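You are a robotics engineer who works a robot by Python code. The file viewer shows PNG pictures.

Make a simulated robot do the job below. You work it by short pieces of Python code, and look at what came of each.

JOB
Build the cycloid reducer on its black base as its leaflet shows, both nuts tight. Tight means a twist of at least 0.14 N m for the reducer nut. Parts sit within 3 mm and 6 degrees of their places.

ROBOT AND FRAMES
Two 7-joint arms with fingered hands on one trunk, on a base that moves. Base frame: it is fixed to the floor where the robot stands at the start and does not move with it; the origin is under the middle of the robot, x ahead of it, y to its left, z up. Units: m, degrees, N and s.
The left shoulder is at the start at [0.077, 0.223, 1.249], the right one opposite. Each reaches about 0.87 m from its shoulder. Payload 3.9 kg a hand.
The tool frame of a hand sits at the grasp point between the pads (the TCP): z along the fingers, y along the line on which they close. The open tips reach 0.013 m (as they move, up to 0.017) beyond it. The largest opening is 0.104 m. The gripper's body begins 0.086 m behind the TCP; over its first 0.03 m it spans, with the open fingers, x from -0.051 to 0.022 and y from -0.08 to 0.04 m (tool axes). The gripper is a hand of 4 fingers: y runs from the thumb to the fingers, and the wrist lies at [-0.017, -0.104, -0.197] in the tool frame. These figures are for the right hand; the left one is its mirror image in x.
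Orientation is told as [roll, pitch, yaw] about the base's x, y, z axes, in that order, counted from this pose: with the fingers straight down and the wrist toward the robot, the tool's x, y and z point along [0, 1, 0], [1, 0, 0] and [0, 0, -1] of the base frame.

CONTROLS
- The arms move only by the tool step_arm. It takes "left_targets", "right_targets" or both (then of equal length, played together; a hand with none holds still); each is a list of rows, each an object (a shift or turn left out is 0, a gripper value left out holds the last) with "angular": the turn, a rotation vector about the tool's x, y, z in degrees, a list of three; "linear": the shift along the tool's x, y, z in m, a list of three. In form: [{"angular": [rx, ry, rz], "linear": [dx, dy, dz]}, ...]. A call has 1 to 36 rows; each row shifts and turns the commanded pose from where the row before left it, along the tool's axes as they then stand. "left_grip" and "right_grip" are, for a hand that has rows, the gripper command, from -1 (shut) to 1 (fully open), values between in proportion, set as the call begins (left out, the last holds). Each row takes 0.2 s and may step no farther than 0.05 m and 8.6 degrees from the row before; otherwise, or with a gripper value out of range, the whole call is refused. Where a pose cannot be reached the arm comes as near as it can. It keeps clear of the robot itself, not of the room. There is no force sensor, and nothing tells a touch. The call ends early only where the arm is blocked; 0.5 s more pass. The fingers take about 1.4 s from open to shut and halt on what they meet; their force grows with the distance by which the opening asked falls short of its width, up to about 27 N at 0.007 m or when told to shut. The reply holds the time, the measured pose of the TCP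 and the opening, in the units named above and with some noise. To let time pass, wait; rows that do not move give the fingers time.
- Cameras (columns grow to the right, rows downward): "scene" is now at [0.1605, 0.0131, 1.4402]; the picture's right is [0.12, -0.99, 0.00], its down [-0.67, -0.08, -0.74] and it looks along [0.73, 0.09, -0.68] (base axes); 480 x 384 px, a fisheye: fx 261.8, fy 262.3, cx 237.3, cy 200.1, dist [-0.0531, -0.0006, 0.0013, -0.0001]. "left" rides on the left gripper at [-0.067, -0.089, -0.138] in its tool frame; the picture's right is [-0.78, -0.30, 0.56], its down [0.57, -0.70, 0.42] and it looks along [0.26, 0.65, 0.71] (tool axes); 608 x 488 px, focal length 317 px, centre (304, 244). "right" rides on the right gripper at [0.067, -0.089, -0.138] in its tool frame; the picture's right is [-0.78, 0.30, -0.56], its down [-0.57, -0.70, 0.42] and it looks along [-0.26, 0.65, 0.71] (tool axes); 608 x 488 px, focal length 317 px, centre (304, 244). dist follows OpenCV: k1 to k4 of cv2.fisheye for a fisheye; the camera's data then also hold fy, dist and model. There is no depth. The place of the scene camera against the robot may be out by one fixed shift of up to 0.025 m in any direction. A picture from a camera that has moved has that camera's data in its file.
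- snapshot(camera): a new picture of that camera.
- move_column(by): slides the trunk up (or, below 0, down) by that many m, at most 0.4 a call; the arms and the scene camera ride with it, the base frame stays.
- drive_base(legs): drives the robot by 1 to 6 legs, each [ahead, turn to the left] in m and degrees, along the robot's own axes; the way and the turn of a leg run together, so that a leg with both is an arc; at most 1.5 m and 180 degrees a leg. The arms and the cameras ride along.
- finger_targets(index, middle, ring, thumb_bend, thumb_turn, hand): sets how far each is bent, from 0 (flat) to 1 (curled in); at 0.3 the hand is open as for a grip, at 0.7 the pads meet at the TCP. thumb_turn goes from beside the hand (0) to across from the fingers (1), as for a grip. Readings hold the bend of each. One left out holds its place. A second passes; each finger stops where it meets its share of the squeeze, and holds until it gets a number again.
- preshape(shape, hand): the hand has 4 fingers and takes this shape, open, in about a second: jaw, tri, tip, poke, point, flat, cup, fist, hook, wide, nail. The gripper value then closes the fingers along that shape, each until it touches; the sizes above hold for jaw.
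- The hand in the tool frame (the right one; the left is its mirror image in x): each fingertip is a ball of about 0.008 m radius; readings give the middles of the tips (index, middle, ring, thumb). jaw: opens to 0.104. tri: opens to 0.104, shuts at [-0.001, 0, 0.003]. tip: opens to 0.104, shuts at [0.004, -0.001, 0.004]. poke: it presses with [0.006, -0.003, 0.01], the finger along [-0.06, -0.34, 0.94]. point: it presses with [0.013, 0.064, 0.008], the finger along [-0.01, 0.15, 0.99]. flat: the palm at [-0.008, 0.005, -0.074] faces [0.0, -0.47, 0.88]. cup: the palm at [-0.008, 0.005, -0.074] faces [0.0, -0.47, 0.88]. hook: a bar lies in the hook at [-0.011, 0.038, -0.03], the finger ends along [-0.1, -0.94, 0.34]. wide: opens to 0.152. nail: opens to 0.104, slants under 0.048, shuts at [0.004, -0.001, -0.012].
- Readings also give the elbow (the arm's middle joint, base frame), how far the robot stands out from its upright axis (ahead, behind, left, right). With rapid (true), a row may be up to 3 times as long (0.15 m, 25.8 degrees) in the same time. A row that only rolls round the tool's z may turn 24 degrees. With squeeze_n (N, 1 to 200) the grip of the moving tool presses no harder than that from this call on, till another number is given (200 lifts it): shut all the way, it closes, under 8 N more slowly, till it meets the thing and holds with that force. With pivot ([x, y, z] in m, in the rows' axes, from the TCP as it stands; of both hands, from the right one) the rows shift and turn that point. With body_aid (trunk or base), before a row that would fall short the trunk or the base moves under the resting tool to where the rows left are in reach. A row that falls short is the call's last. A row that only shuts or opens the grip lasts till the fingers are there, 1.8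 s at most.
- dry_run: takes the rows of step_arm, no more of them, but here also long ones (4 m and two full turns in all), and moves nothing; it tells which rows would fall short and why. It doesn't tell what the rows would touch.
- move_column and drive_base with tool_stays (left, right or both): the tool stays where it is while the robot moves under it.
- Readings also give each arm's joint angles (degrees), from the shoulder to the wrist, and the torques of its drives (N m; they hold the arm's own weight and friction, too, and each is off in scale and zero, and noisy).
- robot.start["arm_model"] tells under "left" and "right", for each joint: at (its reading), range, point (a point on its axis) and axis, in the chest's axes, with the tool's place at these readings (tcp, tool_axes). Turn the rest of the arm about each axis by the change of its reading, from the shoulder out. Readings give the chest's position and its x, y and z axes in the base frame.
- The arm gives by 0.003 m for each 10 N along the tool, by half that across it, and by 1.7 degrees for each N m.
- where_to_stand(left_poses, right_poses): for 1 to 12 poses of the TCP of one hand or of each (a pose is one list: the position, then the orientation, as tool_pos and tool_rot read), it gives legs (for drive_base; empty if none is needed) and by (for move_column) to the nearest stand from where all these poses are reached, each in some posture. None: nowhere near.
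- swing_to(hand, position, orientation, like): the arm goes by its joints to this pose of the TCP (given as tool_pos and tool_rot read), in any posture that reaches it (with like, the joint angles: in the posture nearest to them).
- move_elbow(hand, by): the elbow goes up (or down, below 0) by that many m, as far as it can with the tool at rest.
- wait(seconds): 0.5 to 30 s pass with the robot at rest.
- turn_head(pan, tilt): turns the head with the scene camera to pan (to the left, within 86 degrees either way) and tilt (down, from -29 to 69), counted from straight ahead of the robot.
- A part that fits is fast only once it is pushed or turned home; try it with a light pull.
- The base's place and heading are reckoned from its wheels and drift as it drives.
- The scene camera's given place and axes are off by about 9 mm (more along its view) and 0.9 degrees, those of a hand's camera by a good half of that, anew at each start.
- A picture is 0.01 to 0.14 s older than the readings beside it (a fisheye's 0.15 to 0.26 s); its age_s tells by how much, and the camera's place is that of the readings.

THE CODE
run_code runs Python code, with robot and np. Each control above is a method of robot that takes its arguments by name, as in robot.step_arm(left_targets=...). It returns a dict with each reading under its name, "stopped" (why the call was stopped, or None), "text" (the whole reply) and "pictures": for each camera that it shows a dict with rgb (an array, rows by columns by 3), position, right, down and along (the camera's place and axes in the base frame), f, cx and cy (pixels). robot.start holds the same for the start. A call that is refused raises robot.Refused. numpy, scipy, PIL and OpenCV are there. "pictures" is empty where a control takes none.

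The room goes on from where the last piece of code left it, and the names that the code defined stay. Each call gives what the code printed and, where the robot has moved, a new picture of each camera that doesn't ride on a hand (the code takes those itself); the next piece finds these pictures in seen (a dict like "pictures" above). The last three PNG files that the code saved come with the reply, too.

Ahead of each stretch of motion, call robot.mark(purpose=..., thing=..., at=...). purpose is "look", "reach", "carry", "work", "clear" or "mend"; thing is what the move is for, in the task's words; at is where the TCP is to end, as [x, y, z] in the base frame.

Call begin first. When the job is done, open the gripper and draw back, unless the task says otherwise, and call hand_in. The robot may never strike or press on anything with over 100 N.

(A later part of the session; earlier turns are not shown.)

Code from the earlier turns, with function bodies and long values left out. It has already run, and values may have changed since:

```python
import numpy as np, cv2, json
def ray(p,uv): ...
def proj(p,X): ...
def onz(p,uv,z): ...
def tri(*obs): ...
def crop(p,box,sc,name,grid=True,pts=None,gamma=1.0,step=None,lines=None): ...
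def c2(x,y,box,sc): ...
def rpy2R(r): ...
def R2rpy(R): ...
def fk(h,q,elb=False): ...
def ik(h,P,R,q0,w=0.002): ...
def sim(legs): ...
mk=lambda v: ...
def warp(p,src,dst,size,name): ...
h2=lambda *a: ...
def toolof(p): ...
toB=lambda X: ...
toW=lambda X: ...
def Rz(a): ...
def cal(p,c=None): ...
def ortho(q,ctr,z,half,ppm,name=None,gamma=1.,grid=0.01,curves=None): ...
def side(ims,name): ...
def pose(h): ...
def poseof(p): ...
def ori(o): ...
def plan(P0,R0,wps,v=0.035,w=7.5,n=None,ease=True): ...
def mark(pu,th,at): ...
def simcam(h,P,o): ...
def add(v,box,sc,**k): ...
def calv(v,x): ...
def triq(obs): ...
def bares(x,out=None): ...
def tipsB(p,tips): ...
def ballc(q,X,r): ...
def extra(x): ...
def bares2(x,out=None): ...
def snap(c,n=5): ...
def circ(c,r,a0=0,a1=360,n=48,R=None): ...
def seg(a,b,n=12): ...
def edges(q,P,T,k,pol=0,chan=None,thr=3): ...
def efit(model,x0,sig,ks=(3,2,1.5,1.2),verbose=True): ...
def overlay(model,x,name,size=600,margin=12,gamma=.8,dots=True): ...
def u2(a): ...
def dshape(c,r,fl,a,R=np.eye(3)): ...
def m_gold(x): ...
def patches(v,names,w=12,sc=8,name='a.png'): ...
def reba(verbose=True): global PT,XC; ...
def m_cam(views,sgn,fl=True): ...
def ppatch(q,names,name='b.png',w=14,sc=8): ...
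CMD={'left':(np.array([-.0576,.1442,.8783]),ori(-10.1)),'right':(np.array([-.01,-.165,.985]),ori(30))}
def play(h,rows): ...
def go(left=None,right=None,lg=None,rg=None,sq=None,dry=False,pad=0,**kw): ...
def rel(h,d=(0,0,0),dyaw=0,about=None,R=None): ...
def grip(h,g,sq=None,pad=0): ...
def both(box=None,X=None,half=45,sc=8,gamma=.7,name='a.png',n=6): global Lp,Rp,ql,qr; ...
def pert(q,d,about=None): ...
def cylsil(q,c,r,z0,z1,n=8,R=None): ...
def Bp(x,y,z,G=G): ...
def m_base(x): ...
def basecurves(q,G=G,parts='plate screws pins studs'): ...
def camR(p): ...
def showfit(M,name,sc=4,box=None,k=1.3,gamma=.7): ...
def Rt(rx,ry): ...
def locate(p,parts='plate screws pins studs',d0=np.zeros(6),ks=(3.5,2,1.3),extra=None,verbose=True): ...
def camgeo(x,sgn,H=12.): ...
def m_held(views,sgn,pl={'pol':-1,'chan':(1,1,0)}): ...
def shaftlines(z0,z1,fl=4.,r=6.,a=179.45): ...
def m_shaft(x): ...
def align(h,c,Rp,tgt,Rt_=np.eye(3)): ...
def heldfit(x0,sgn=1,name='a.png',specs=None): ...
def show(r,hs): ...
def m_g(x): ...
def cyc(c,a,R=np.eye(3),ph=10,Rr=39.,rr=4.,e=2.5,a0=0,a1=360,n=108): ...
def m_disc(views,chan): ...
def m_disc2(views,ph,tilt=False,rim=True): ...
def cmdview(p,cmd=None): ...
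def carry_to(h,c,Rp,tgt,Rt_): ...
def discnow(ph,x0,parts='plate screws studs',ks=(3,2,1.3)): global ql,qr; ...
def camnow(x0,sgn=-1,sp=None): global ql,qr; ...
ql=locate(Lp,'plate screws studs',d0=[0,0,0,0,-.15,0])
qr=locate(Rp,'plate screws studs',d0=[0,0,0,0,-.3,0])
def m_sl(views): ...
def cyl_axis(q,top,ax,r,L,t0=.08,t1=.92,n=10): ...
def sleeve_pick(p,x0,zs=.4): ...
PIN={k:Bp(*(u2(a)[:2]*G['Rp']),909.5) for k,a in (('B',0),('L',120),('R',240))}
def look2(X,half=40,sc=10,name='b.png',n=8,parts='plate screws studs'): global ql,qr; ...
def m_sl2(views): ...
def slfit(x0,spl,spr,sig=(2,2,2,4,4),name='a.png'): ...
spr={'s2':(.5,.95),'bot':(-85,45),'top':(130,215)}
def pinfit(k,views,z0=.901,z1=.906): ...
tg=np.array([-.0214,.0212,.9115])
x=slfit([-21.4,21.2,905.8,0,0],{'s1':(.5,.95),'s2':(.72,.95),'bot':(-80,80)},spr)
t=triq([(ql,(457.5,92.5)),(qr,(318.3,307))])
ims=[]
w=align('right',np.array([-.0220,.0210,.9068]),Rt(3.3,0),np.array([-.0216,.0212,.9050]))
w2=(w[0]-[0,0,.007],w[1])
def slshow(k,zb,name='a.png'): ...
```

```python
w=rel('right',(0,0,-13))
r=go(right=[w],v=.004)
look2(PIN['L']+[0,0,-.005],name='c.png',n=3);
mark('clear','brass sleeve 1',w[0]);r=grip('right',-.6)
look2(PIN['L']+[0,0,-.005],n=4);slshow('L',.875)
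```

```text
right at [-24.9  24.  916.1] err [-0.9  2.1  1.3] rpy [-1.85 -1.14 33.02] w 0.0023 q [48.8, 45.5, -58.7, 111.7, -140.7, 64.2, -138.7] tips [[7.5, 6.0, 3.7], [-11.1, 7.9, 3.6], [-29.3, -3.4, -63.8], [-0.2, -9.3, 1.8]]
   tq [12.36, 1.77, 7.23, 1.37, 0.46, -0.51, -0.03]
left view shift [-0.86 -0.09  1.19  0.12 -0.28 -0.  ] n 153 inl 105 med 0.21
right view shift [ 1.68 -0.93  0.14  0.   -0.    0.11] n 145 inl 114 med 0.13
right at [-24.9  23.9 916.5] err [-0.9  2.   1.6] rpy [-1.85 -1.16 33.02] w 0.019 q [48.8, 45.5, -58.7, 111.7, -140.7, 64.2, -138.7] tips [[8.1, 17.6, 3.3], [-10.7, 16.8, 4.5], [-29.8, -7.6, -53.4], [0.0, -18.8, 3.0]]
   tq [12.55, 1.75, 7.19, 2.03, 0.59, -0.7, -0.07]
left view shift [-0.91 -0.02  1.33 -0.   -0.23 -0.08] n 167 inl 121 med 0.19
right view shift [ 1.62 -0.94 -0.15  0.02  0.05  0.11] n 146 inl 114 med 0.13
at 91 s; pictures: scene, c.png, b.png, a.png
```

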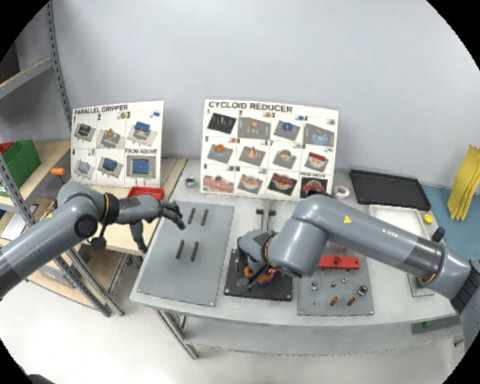

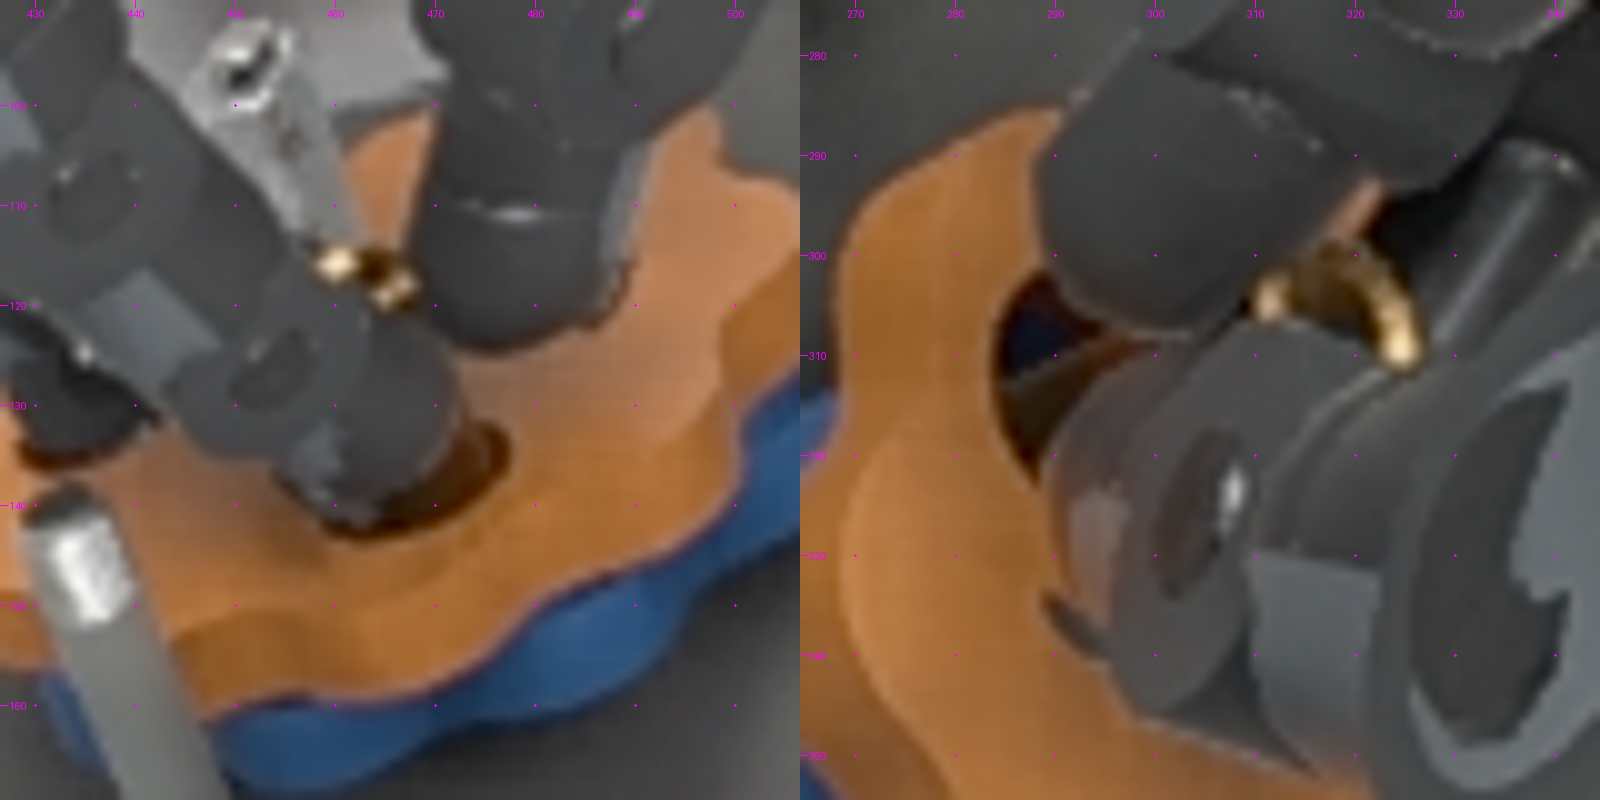

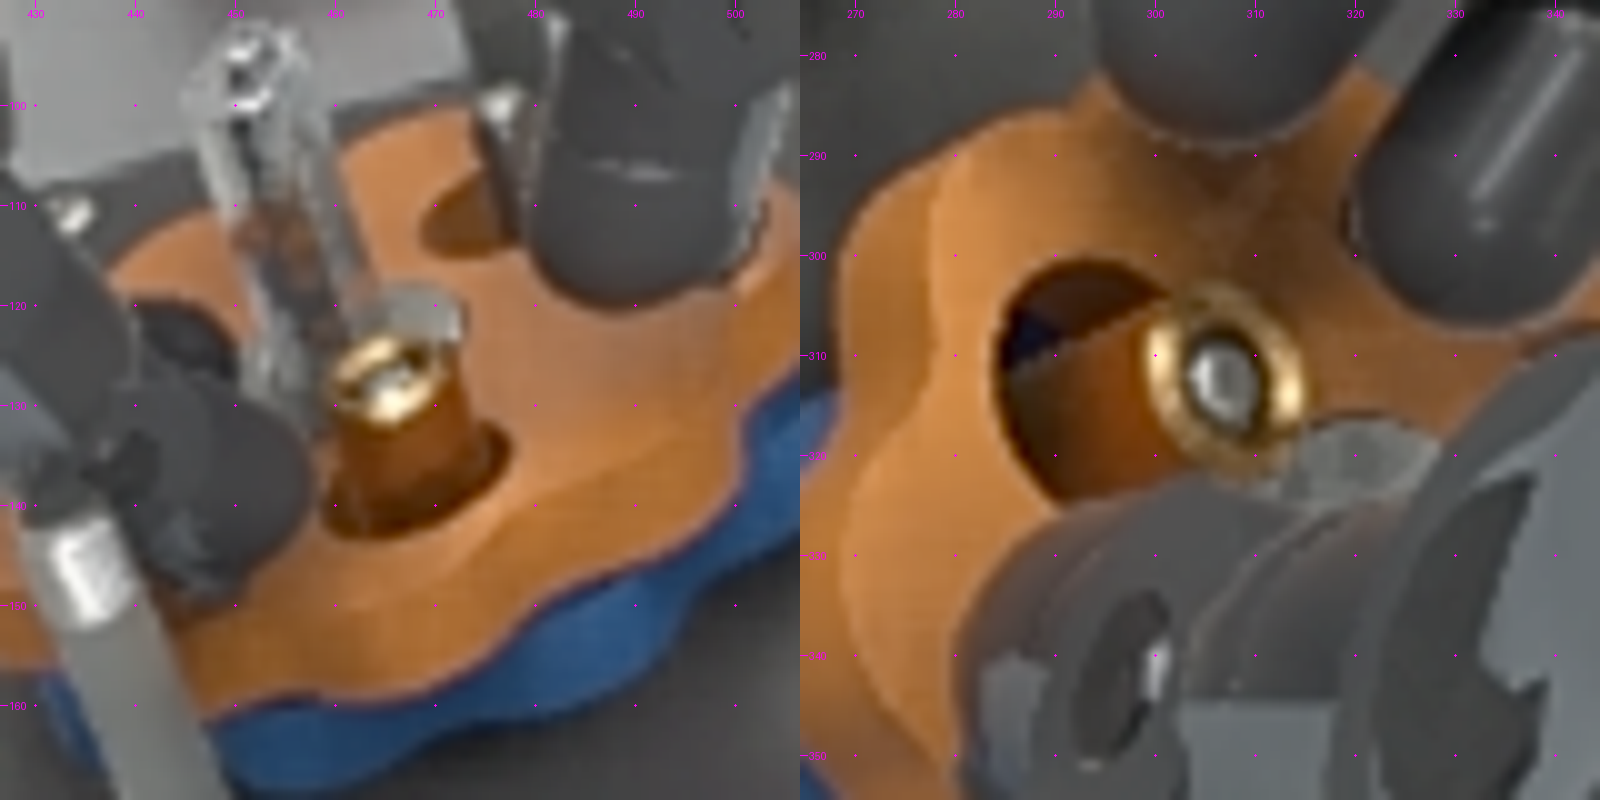

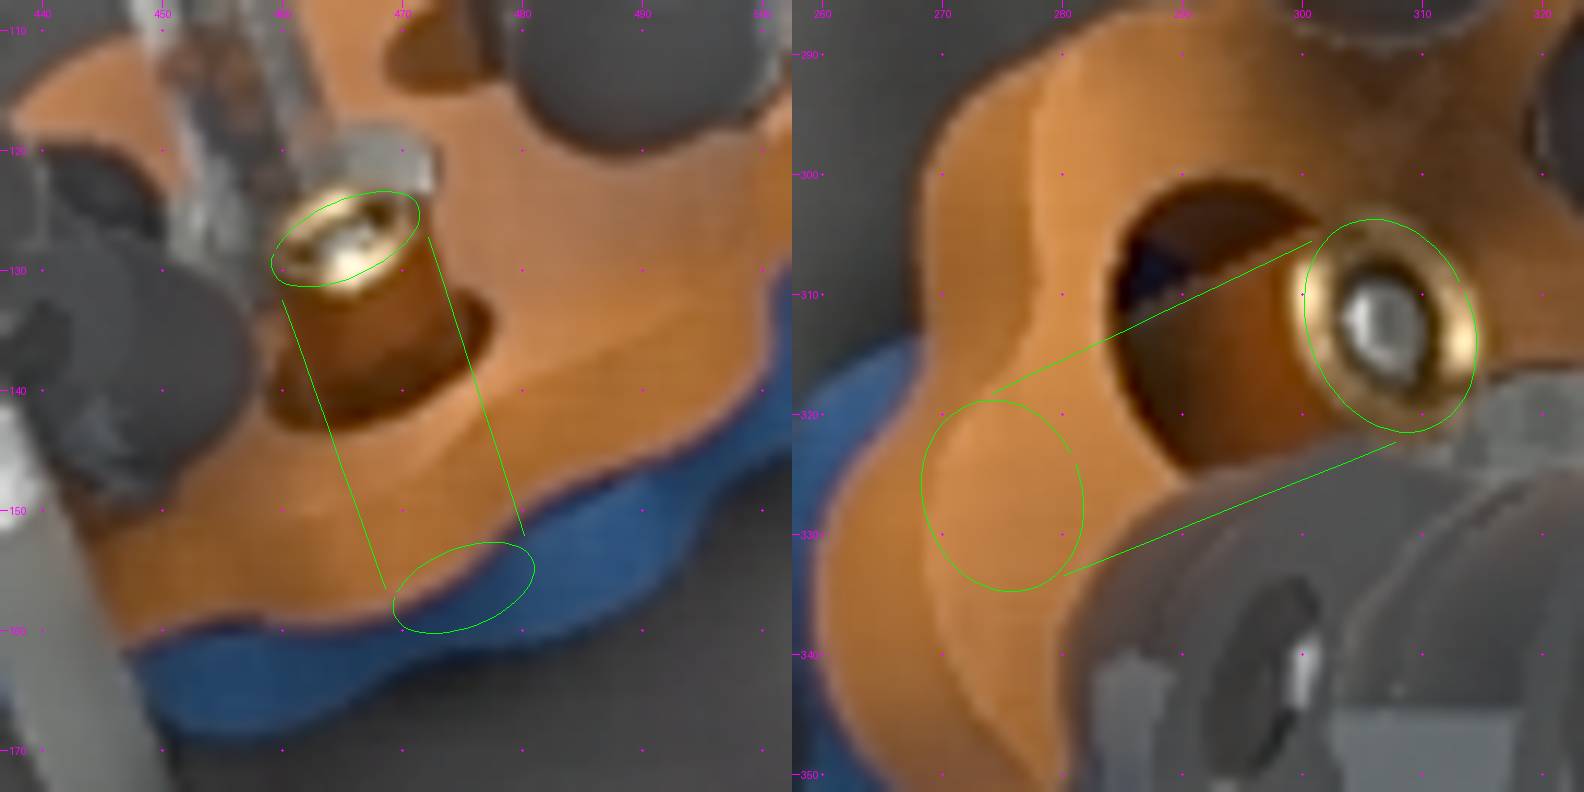

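```python
slB=np.array([-.0825,-.1777,.9022]);yaw=-12
P0=CMD['right'][0]
mark('reach','brass sleeve 2',slB)
r=go(right=[(P0+[0,0,.02],[-1,-.5,33]),(P0+[-.004,-.008,.036],31),(np.array([-.055,-.09,.956]),8),(slB+[.002,.008,.035],-10),(slB+[0,0,.022],yaw)],rg=-.52,v=.03)
Ra=snap('right');s=sleeve_pick(Ra,[-82.3,-178,901.5])
```

```text
right at [ -83.6 -177.4  924.5] err [-1.1  0.3  0.3] rpy [  0.47  -0.03 -12.11] w 0.0222 q [29.4, 75.7, -45.3, 136.7, -146.2, 78.8, -98.3] tips [[8.7, 20.2, 4.2], [-10.7, 20.7, 3.2], [-29.8, -7.6, -53.4], [0.5, -21.7, 3.1]]
   tq [8.18, 4.94, 6.21, 1.2, 0.08, -0.2, 0.06]
fit [ -81.76 -177.78  901.06   -0.      0.      5.04   34.1     4.04] sd [0.14 0.16 0.32 0.01 0.01 0.01 0.01 0.08] n 53 med 0.14
at 93 s; pictures: scene, c.png
```

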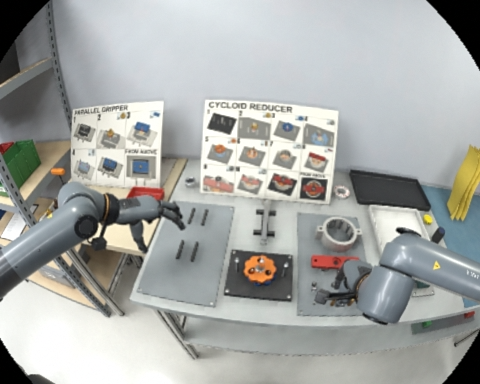

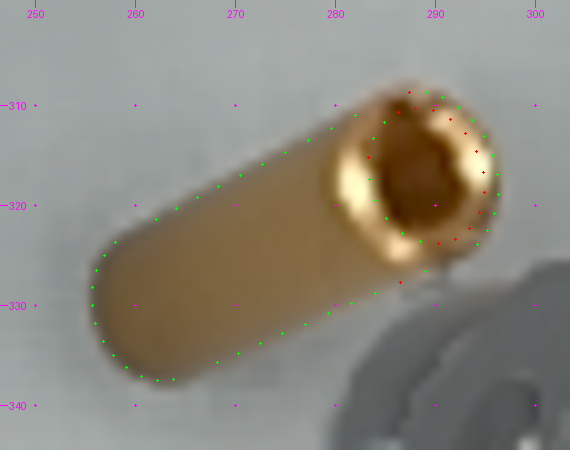

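```python
GS_=np.array([-.0021,.0012,-.0031])
T=s-ori(yaw)@GS_
r=go(right=[(T,yaw)],v=.012)
Rb=snap('right',2)
r=grip('right',-1,sq=8)
Rc=snap('right',3)
side([crop(p,(255,260,355,360),8,None,gamma=.7) for p in(Rb,Rc)],'c.png')
yaw=-28
T=PIN['R']*[1,1,0]-ori(yaw)@np.array([-.0015,0,0])+[0,0,.947]
P0,R0_=CMD['right'];mark('carry','brass sleeve 2',T)
r=go(right=[(P0+[0,0,.02],R0_),(P0+[.002,.008,.052],-14),(T+[-.025,-.05,.018],-24),(T,yaw)],v=.025)
look2(PIN['R']+[0,0,.015]);slshow('R',.916)
```

```text
right at [ -83.3 -176.3  899. ] err [-0.8 -0.8  1. ] rpy [  0.32  -0.1  -12.07] w 0.0222 q [28.0, 73.0, -48.3, 134.5, -150.9, 77.6, -97.8] tips [[8.7, 20.2, 4.2], [-10.7, 20.7, 3.2], [-29.8, -7.6, -53.4], [0.5, -21.7, 3.1]]
   tq [8.11, 5.55, 5.91, 1.19, 0.16, -0.27, -0.04]
right at [ -83.1 -176.5  899.2] err [-0.6 -1.   1.3] rpy [  0.31  -0.13 -12.11] w 0.0004 q [28.0, 73.1, -48.2, 134.5, -150.9, 77.6, -97.8] tips [[7.3, 5.9, 3.3], [-11.5, 11.9, 3.2], [-29.9, -6.6, -57.5], [0.2, -6.9, 2.0]]
   tq [8.15, 5.03, 5.96, 1.11, 0.23, -0.22, -0.08]
right at [-21.3 -14.8 949.6] err [0.  1.7 2.6] rpy [  0.03  -0.08 -28.01] w 0.0 q [68.4, 38.7, -71.0, 108.5, -139.0, 101.2, -72.9] tips [[7.2, 5.2, 3.7], [-11.2, 10.3, 3.8], [-29.6, -4.3, -64.5], [-0.6, -7.4, 2.7]]
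   tq [14.02, 1.06, 7.31, 0.28, 0.2, 0.08, -0.04]
left view shift [-0.54  0.34  0.62  0.21 -0.34  0.09] n 186 inl 131 med 0.22
right view shift [ 0.01 -0.23 -2.33 -0.02  0.14  0.15] n 162 inl 123 med 0.18
at 98 s; pictures: scene, c.png, b.png, a.png
```

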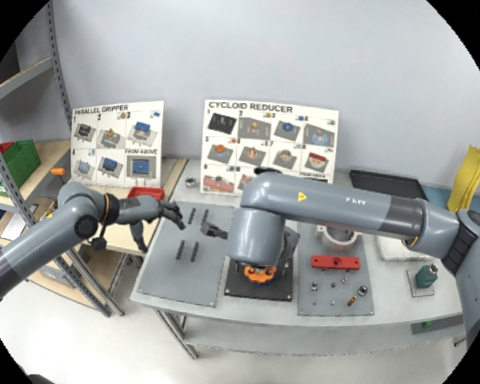

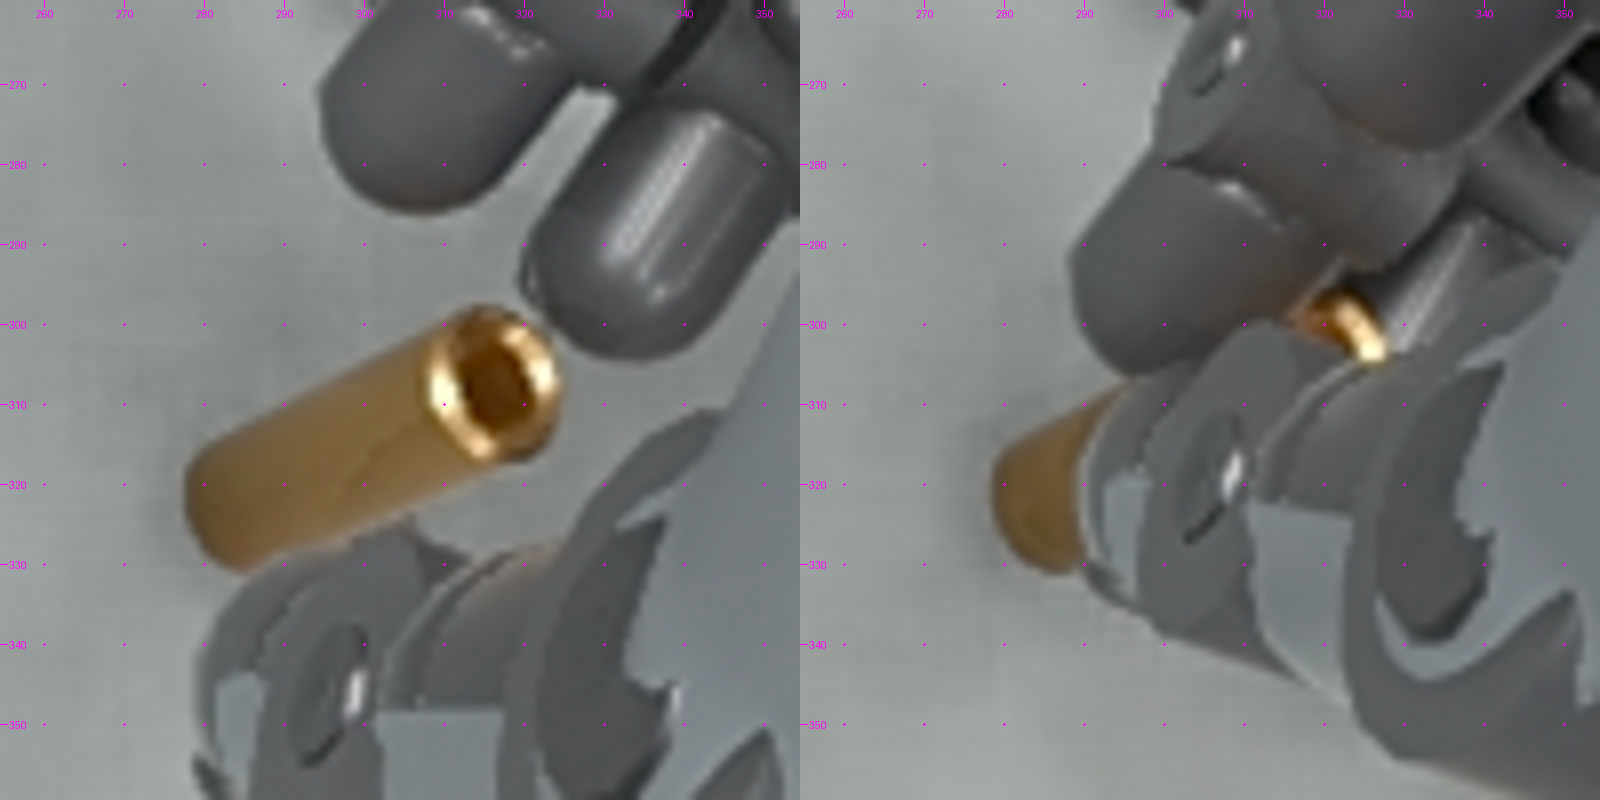

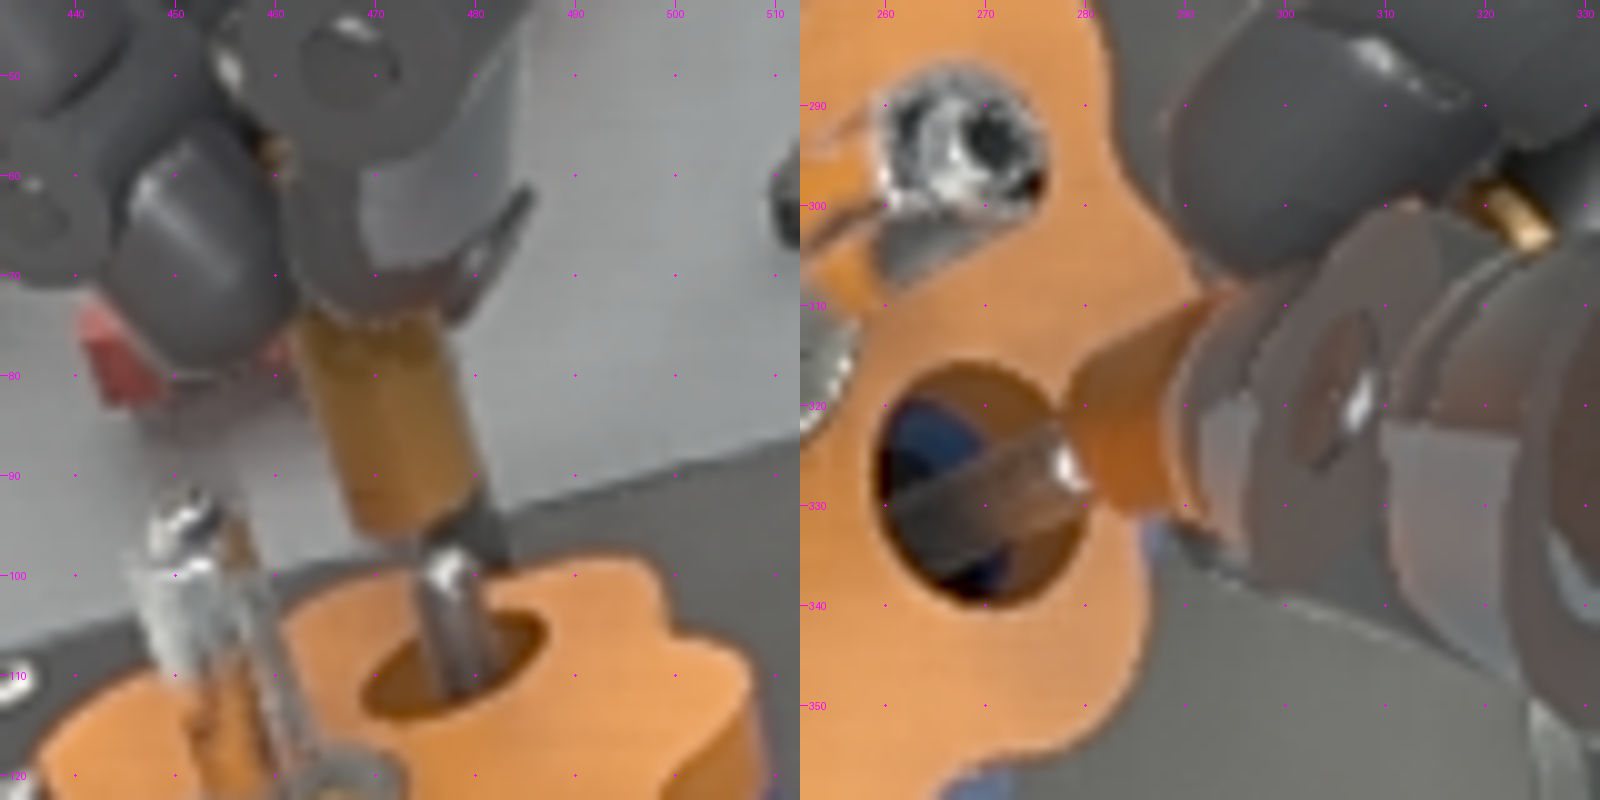

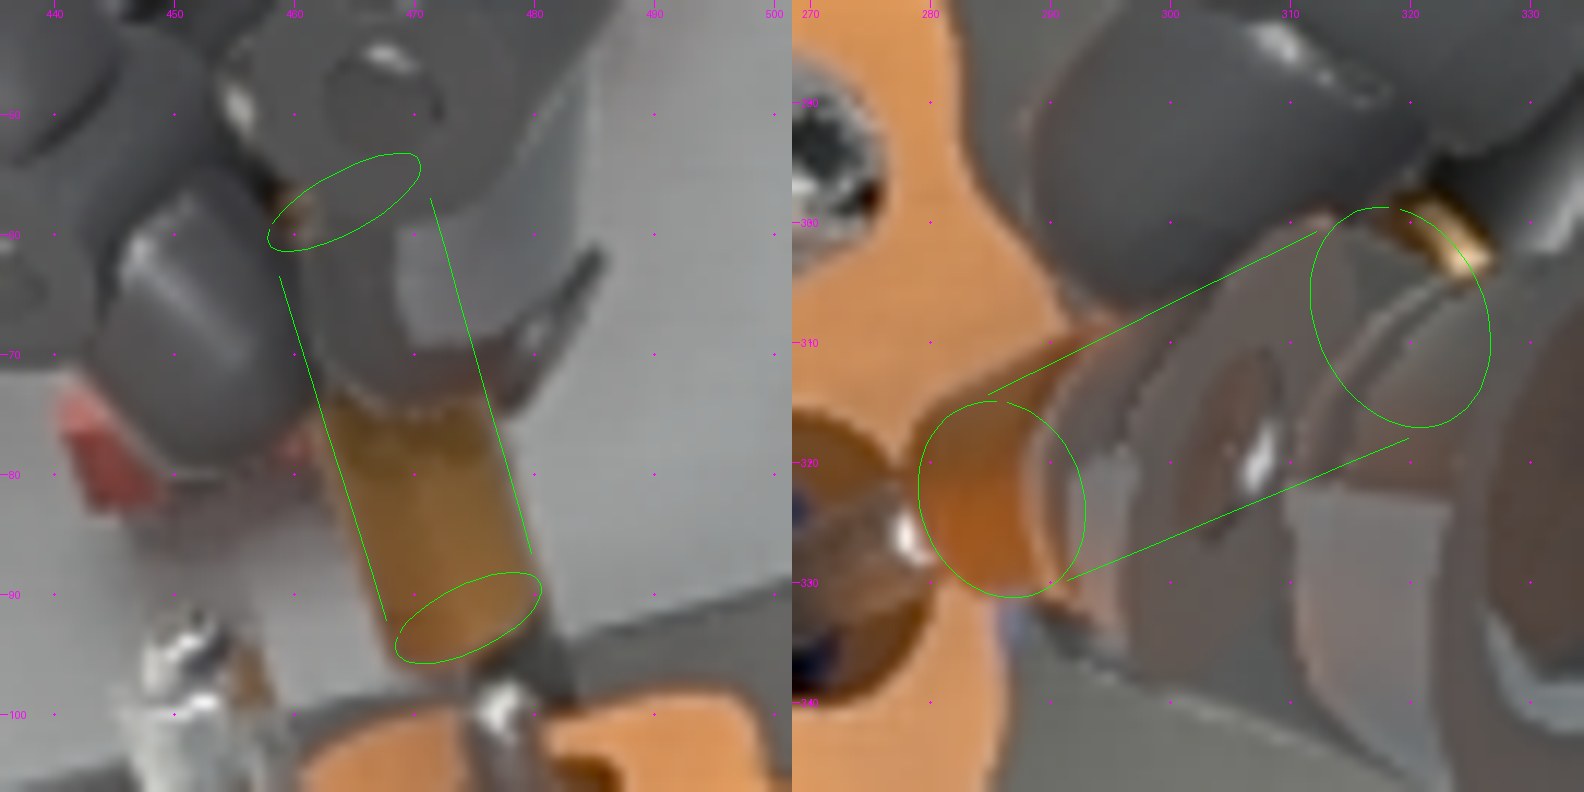

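```python
spl={'s1':(.55,.85),'s2':(.5,.95),'bot':(-80,60)};spr={'s2':(.6,.95),'bot':(-85,55),'top':(195,250)}
x=slfit([-21.5,-17.9,915.5,0,1],spl,spr,sig=(2,2,1,3,3),name='c.png')
pf=pinfit('R',[ql,qr]);print(PIN['R'])
tg=np.array([(pf[0]/1000+PIN['R'][0])/2,(pf[1]/1000+PIN['R'][1])/2,.9112])
if np.hypot(x[0]-tg[0]*1000,x[1]-tg[1]*1000)<2.5 and max(abs(x[3:]))<5:
    w=align('right',x[:3]/1000,Rt(x[3]*.7,x[4]*.7),tg);w2=(w[0]-[0,0,.0075],w[1])
    r=go(right=[w,w2],v=.002,w=1.5)
    look2(PIN['R']+[0,0,.008]);slshow('R',.904)
```

```text
fit [-21.55 -17.02 915.76   5.5    0.64] sd [0.09 0.14 0.17 0.43 0.23] n 65 med 0.29
fit [-22.09 -16.88] sd [0.29 0.7 ] n 31 med 0.24
[-0.022  -0.0179  0.9095]
at 98 s; pictures: c.png
```

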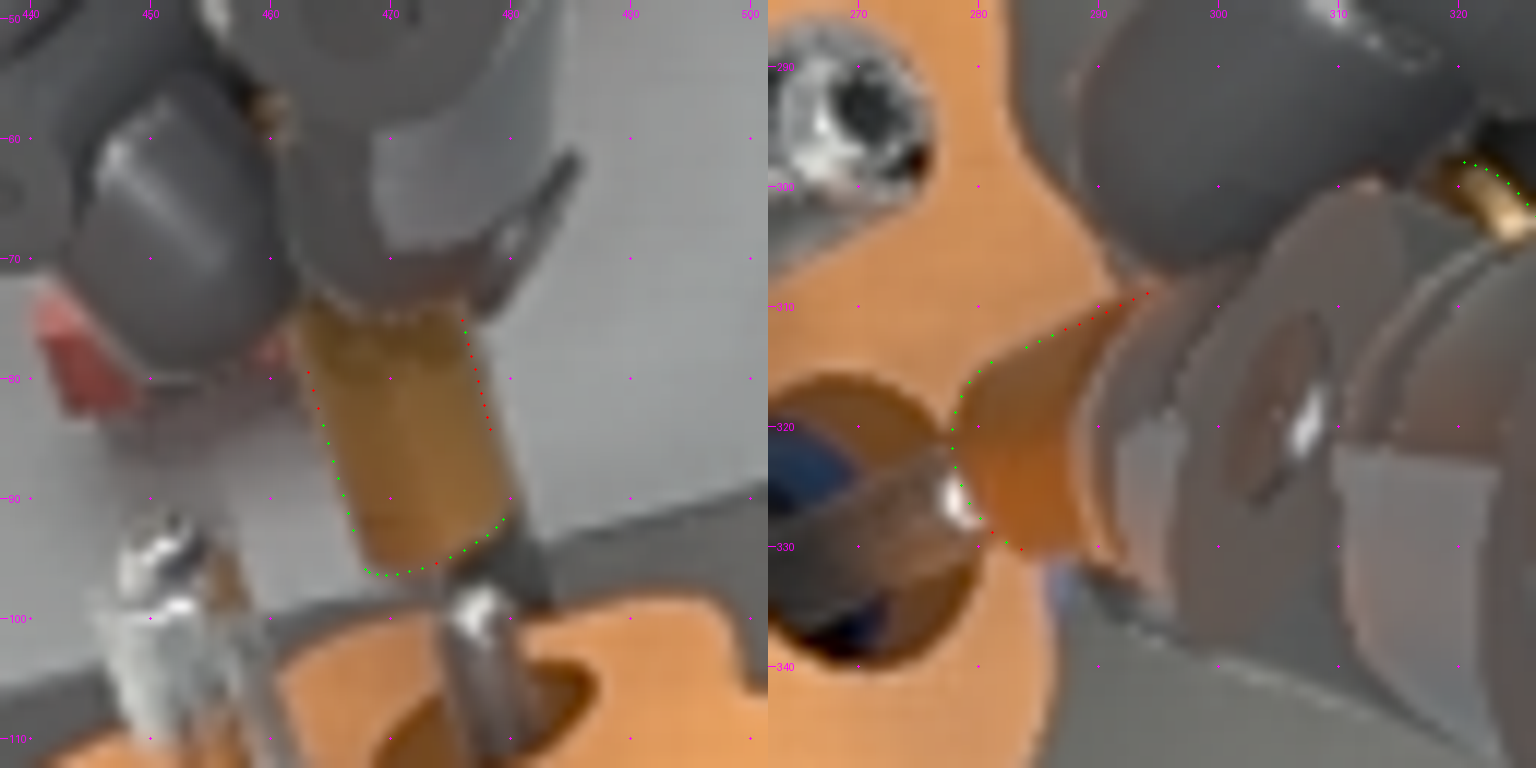

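```python
tg=np.array([-.0220,-.0174,.9112])
w=align('right',x[:3]/1000,Rt(4,1.5),tg);w2=(w[0]-[0,0,.0075],w[1])
r=go(right=[w,w2],v=.002,w=1.5)
look2(PIN['R']+[0,0,.008]);slshow('R',.904)
```

```text
right at [-22.2 -13.5 935.9] err [0.4 1.  1.2] rpy [ -2.92  -3.12 -27.9 ] w 0.0 q [78.8, 36.2, -82.8, 105.6, -133.3, 98.5, -66.2] tips [[6.5, 5.2, 4.1], [-11.2, 10.3, 3.8], [-29.6, -4.3, -64.5], [-0.6, -7.4, 2.7]]
   tq [13.67, 2.84, 7.0, -0.69, 0.18, 0.32, -0.09]
left view shift [-0.92 -0.13  1.17  0.28 -0.28  0.08] n 181 inl 126 med 0.22
right view shift [ 0.07 -1.37  0.74  0.03 -0.21  0.13] n 150 inl 114 med 0.22
at 100 s; pictures: scene, b.png, a.png
```

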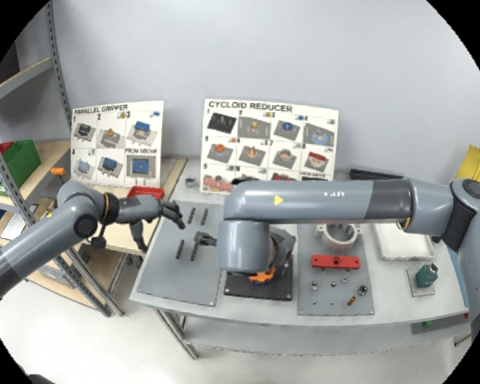

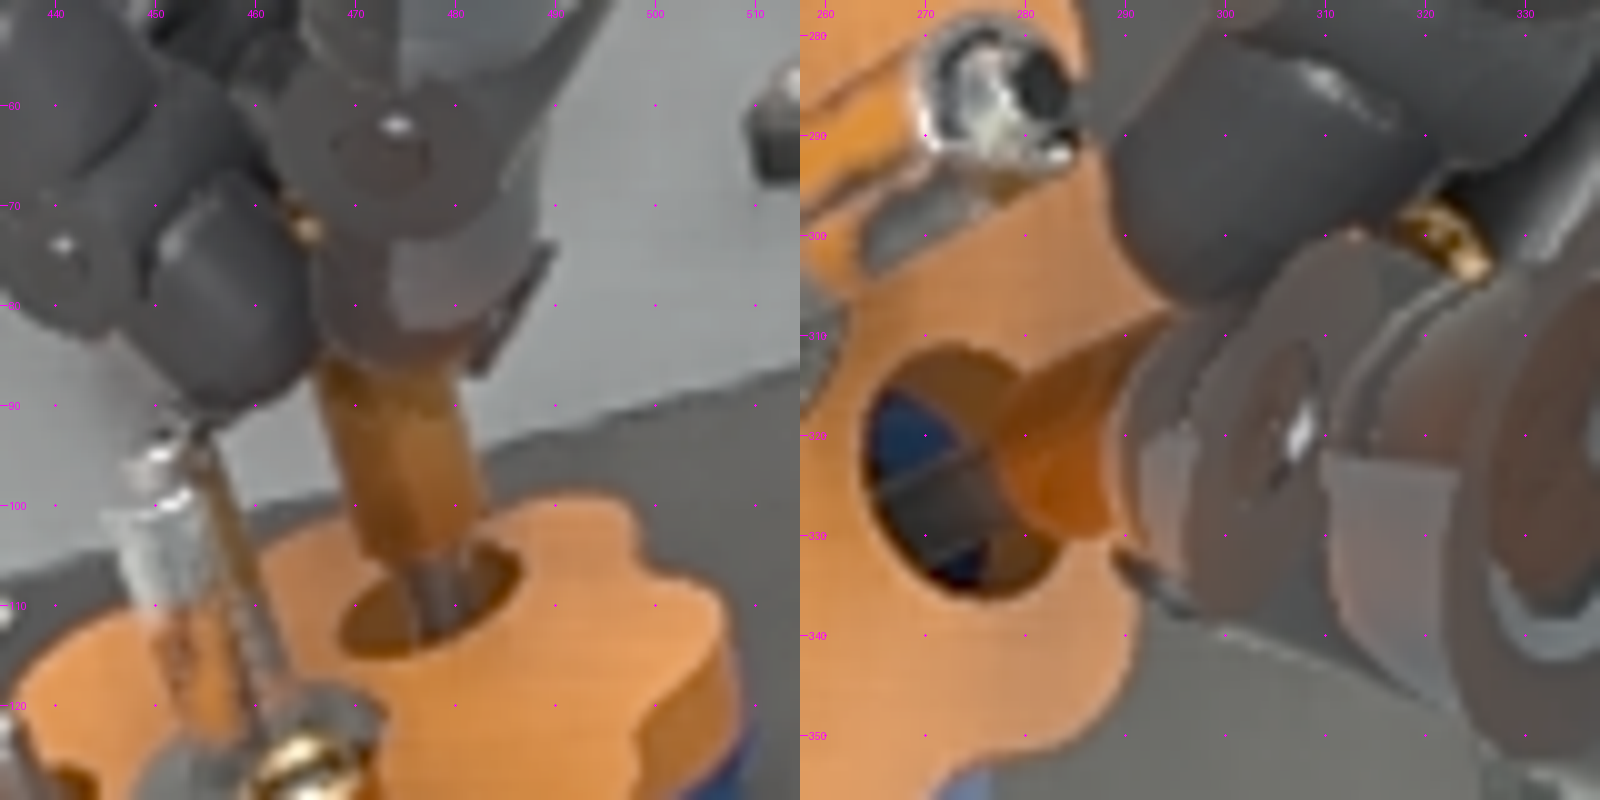

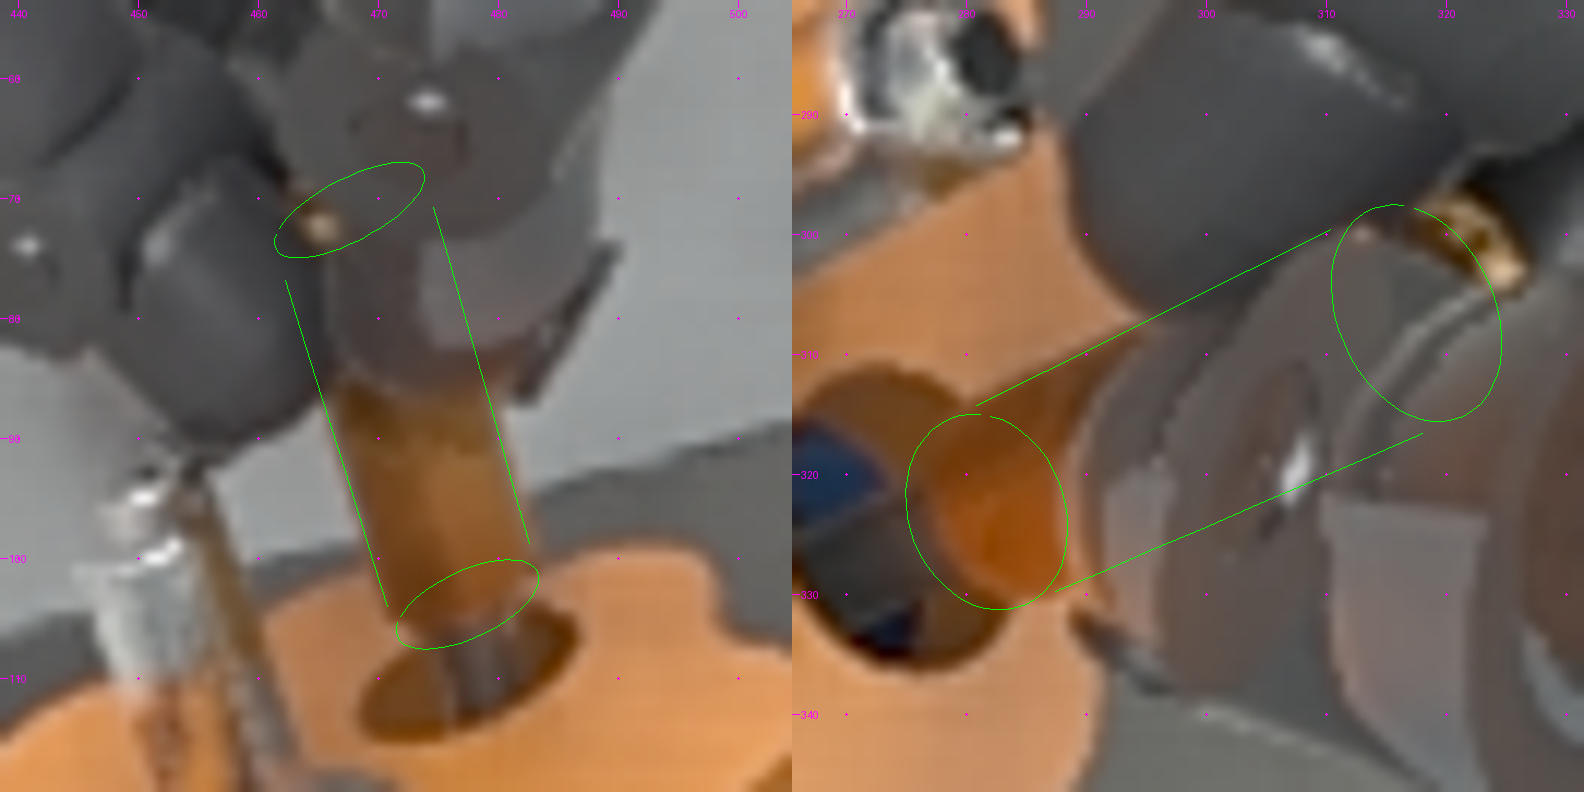

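```python
w=rel('right',(0,0,-8),dyaw=-7,about=[-.022,-.0179,.93]);w2=(w[0]-[0,0,.011],w[1])
r=go(right=[w,w2],v=.004,w=3)
look2(PIN['R']+[0,0,-.005],name='c.png',n=3);
mark('clear','brass sleeve 2',w2[0]);r=grip('right',-.62)
look2(PIN['R']+[0,0,-.005],n=4);slshow('R',.875)
```

```text
right at [-20.8 -14.  916.9] err [1.4 0.6 1.2] rpy [ -2.86  -2.82 -34.99] w 0.0 q [79.4, 32.6, -86.0, 100.5, -131.2, 98.9, -59.5] tips [[6.5, 5.2, 4.1], [-11.2, 10.3, 3.8], [-29.6, -4.3, -64.5], [-0.6, -7.4, 2.7]]
   tq [13.61, 2.56, 6.17, -1.41, 0.11, 0.53, -0.04]
left view shift [-0.49 -0.16  0.88  0.21 -0.35  0.11] n 171 inl 127 med 0.18
right view shift [-0.78 -1.15  0.64  0.   -0.22  0.2 ] n 159 inl 119 med 0.19
right at [-20.9 -14.  916.5] err [1.3 0.6 0.8] rpy [ -2.92  -2.84 -35.04] w 0.0196 q [79.4, 32.5, -86.1, 100.3, -131.2, 99.0, -59.5] tips [[8.2, 18.2, 3.5], [-11.0, 18.2, 4.2], [-30.3, -7.5, -55.5], [0.0, -18.4, 3.3]]
   tq [14.58, 2.14, 6.81, -0.28, 0.24, 0.29, -0.03]
left view shift [ 0.97 -0.51  1.06  0.04 -0.23 -0.04] n 176 inl 128 med 0.22
right view shift [-0.64 -1.25  0.2   0.06 -0.19  0.19] n 160 inl 119 med 0.24
at 103 s; pictures: scene, c.png, b.png, a.png
```

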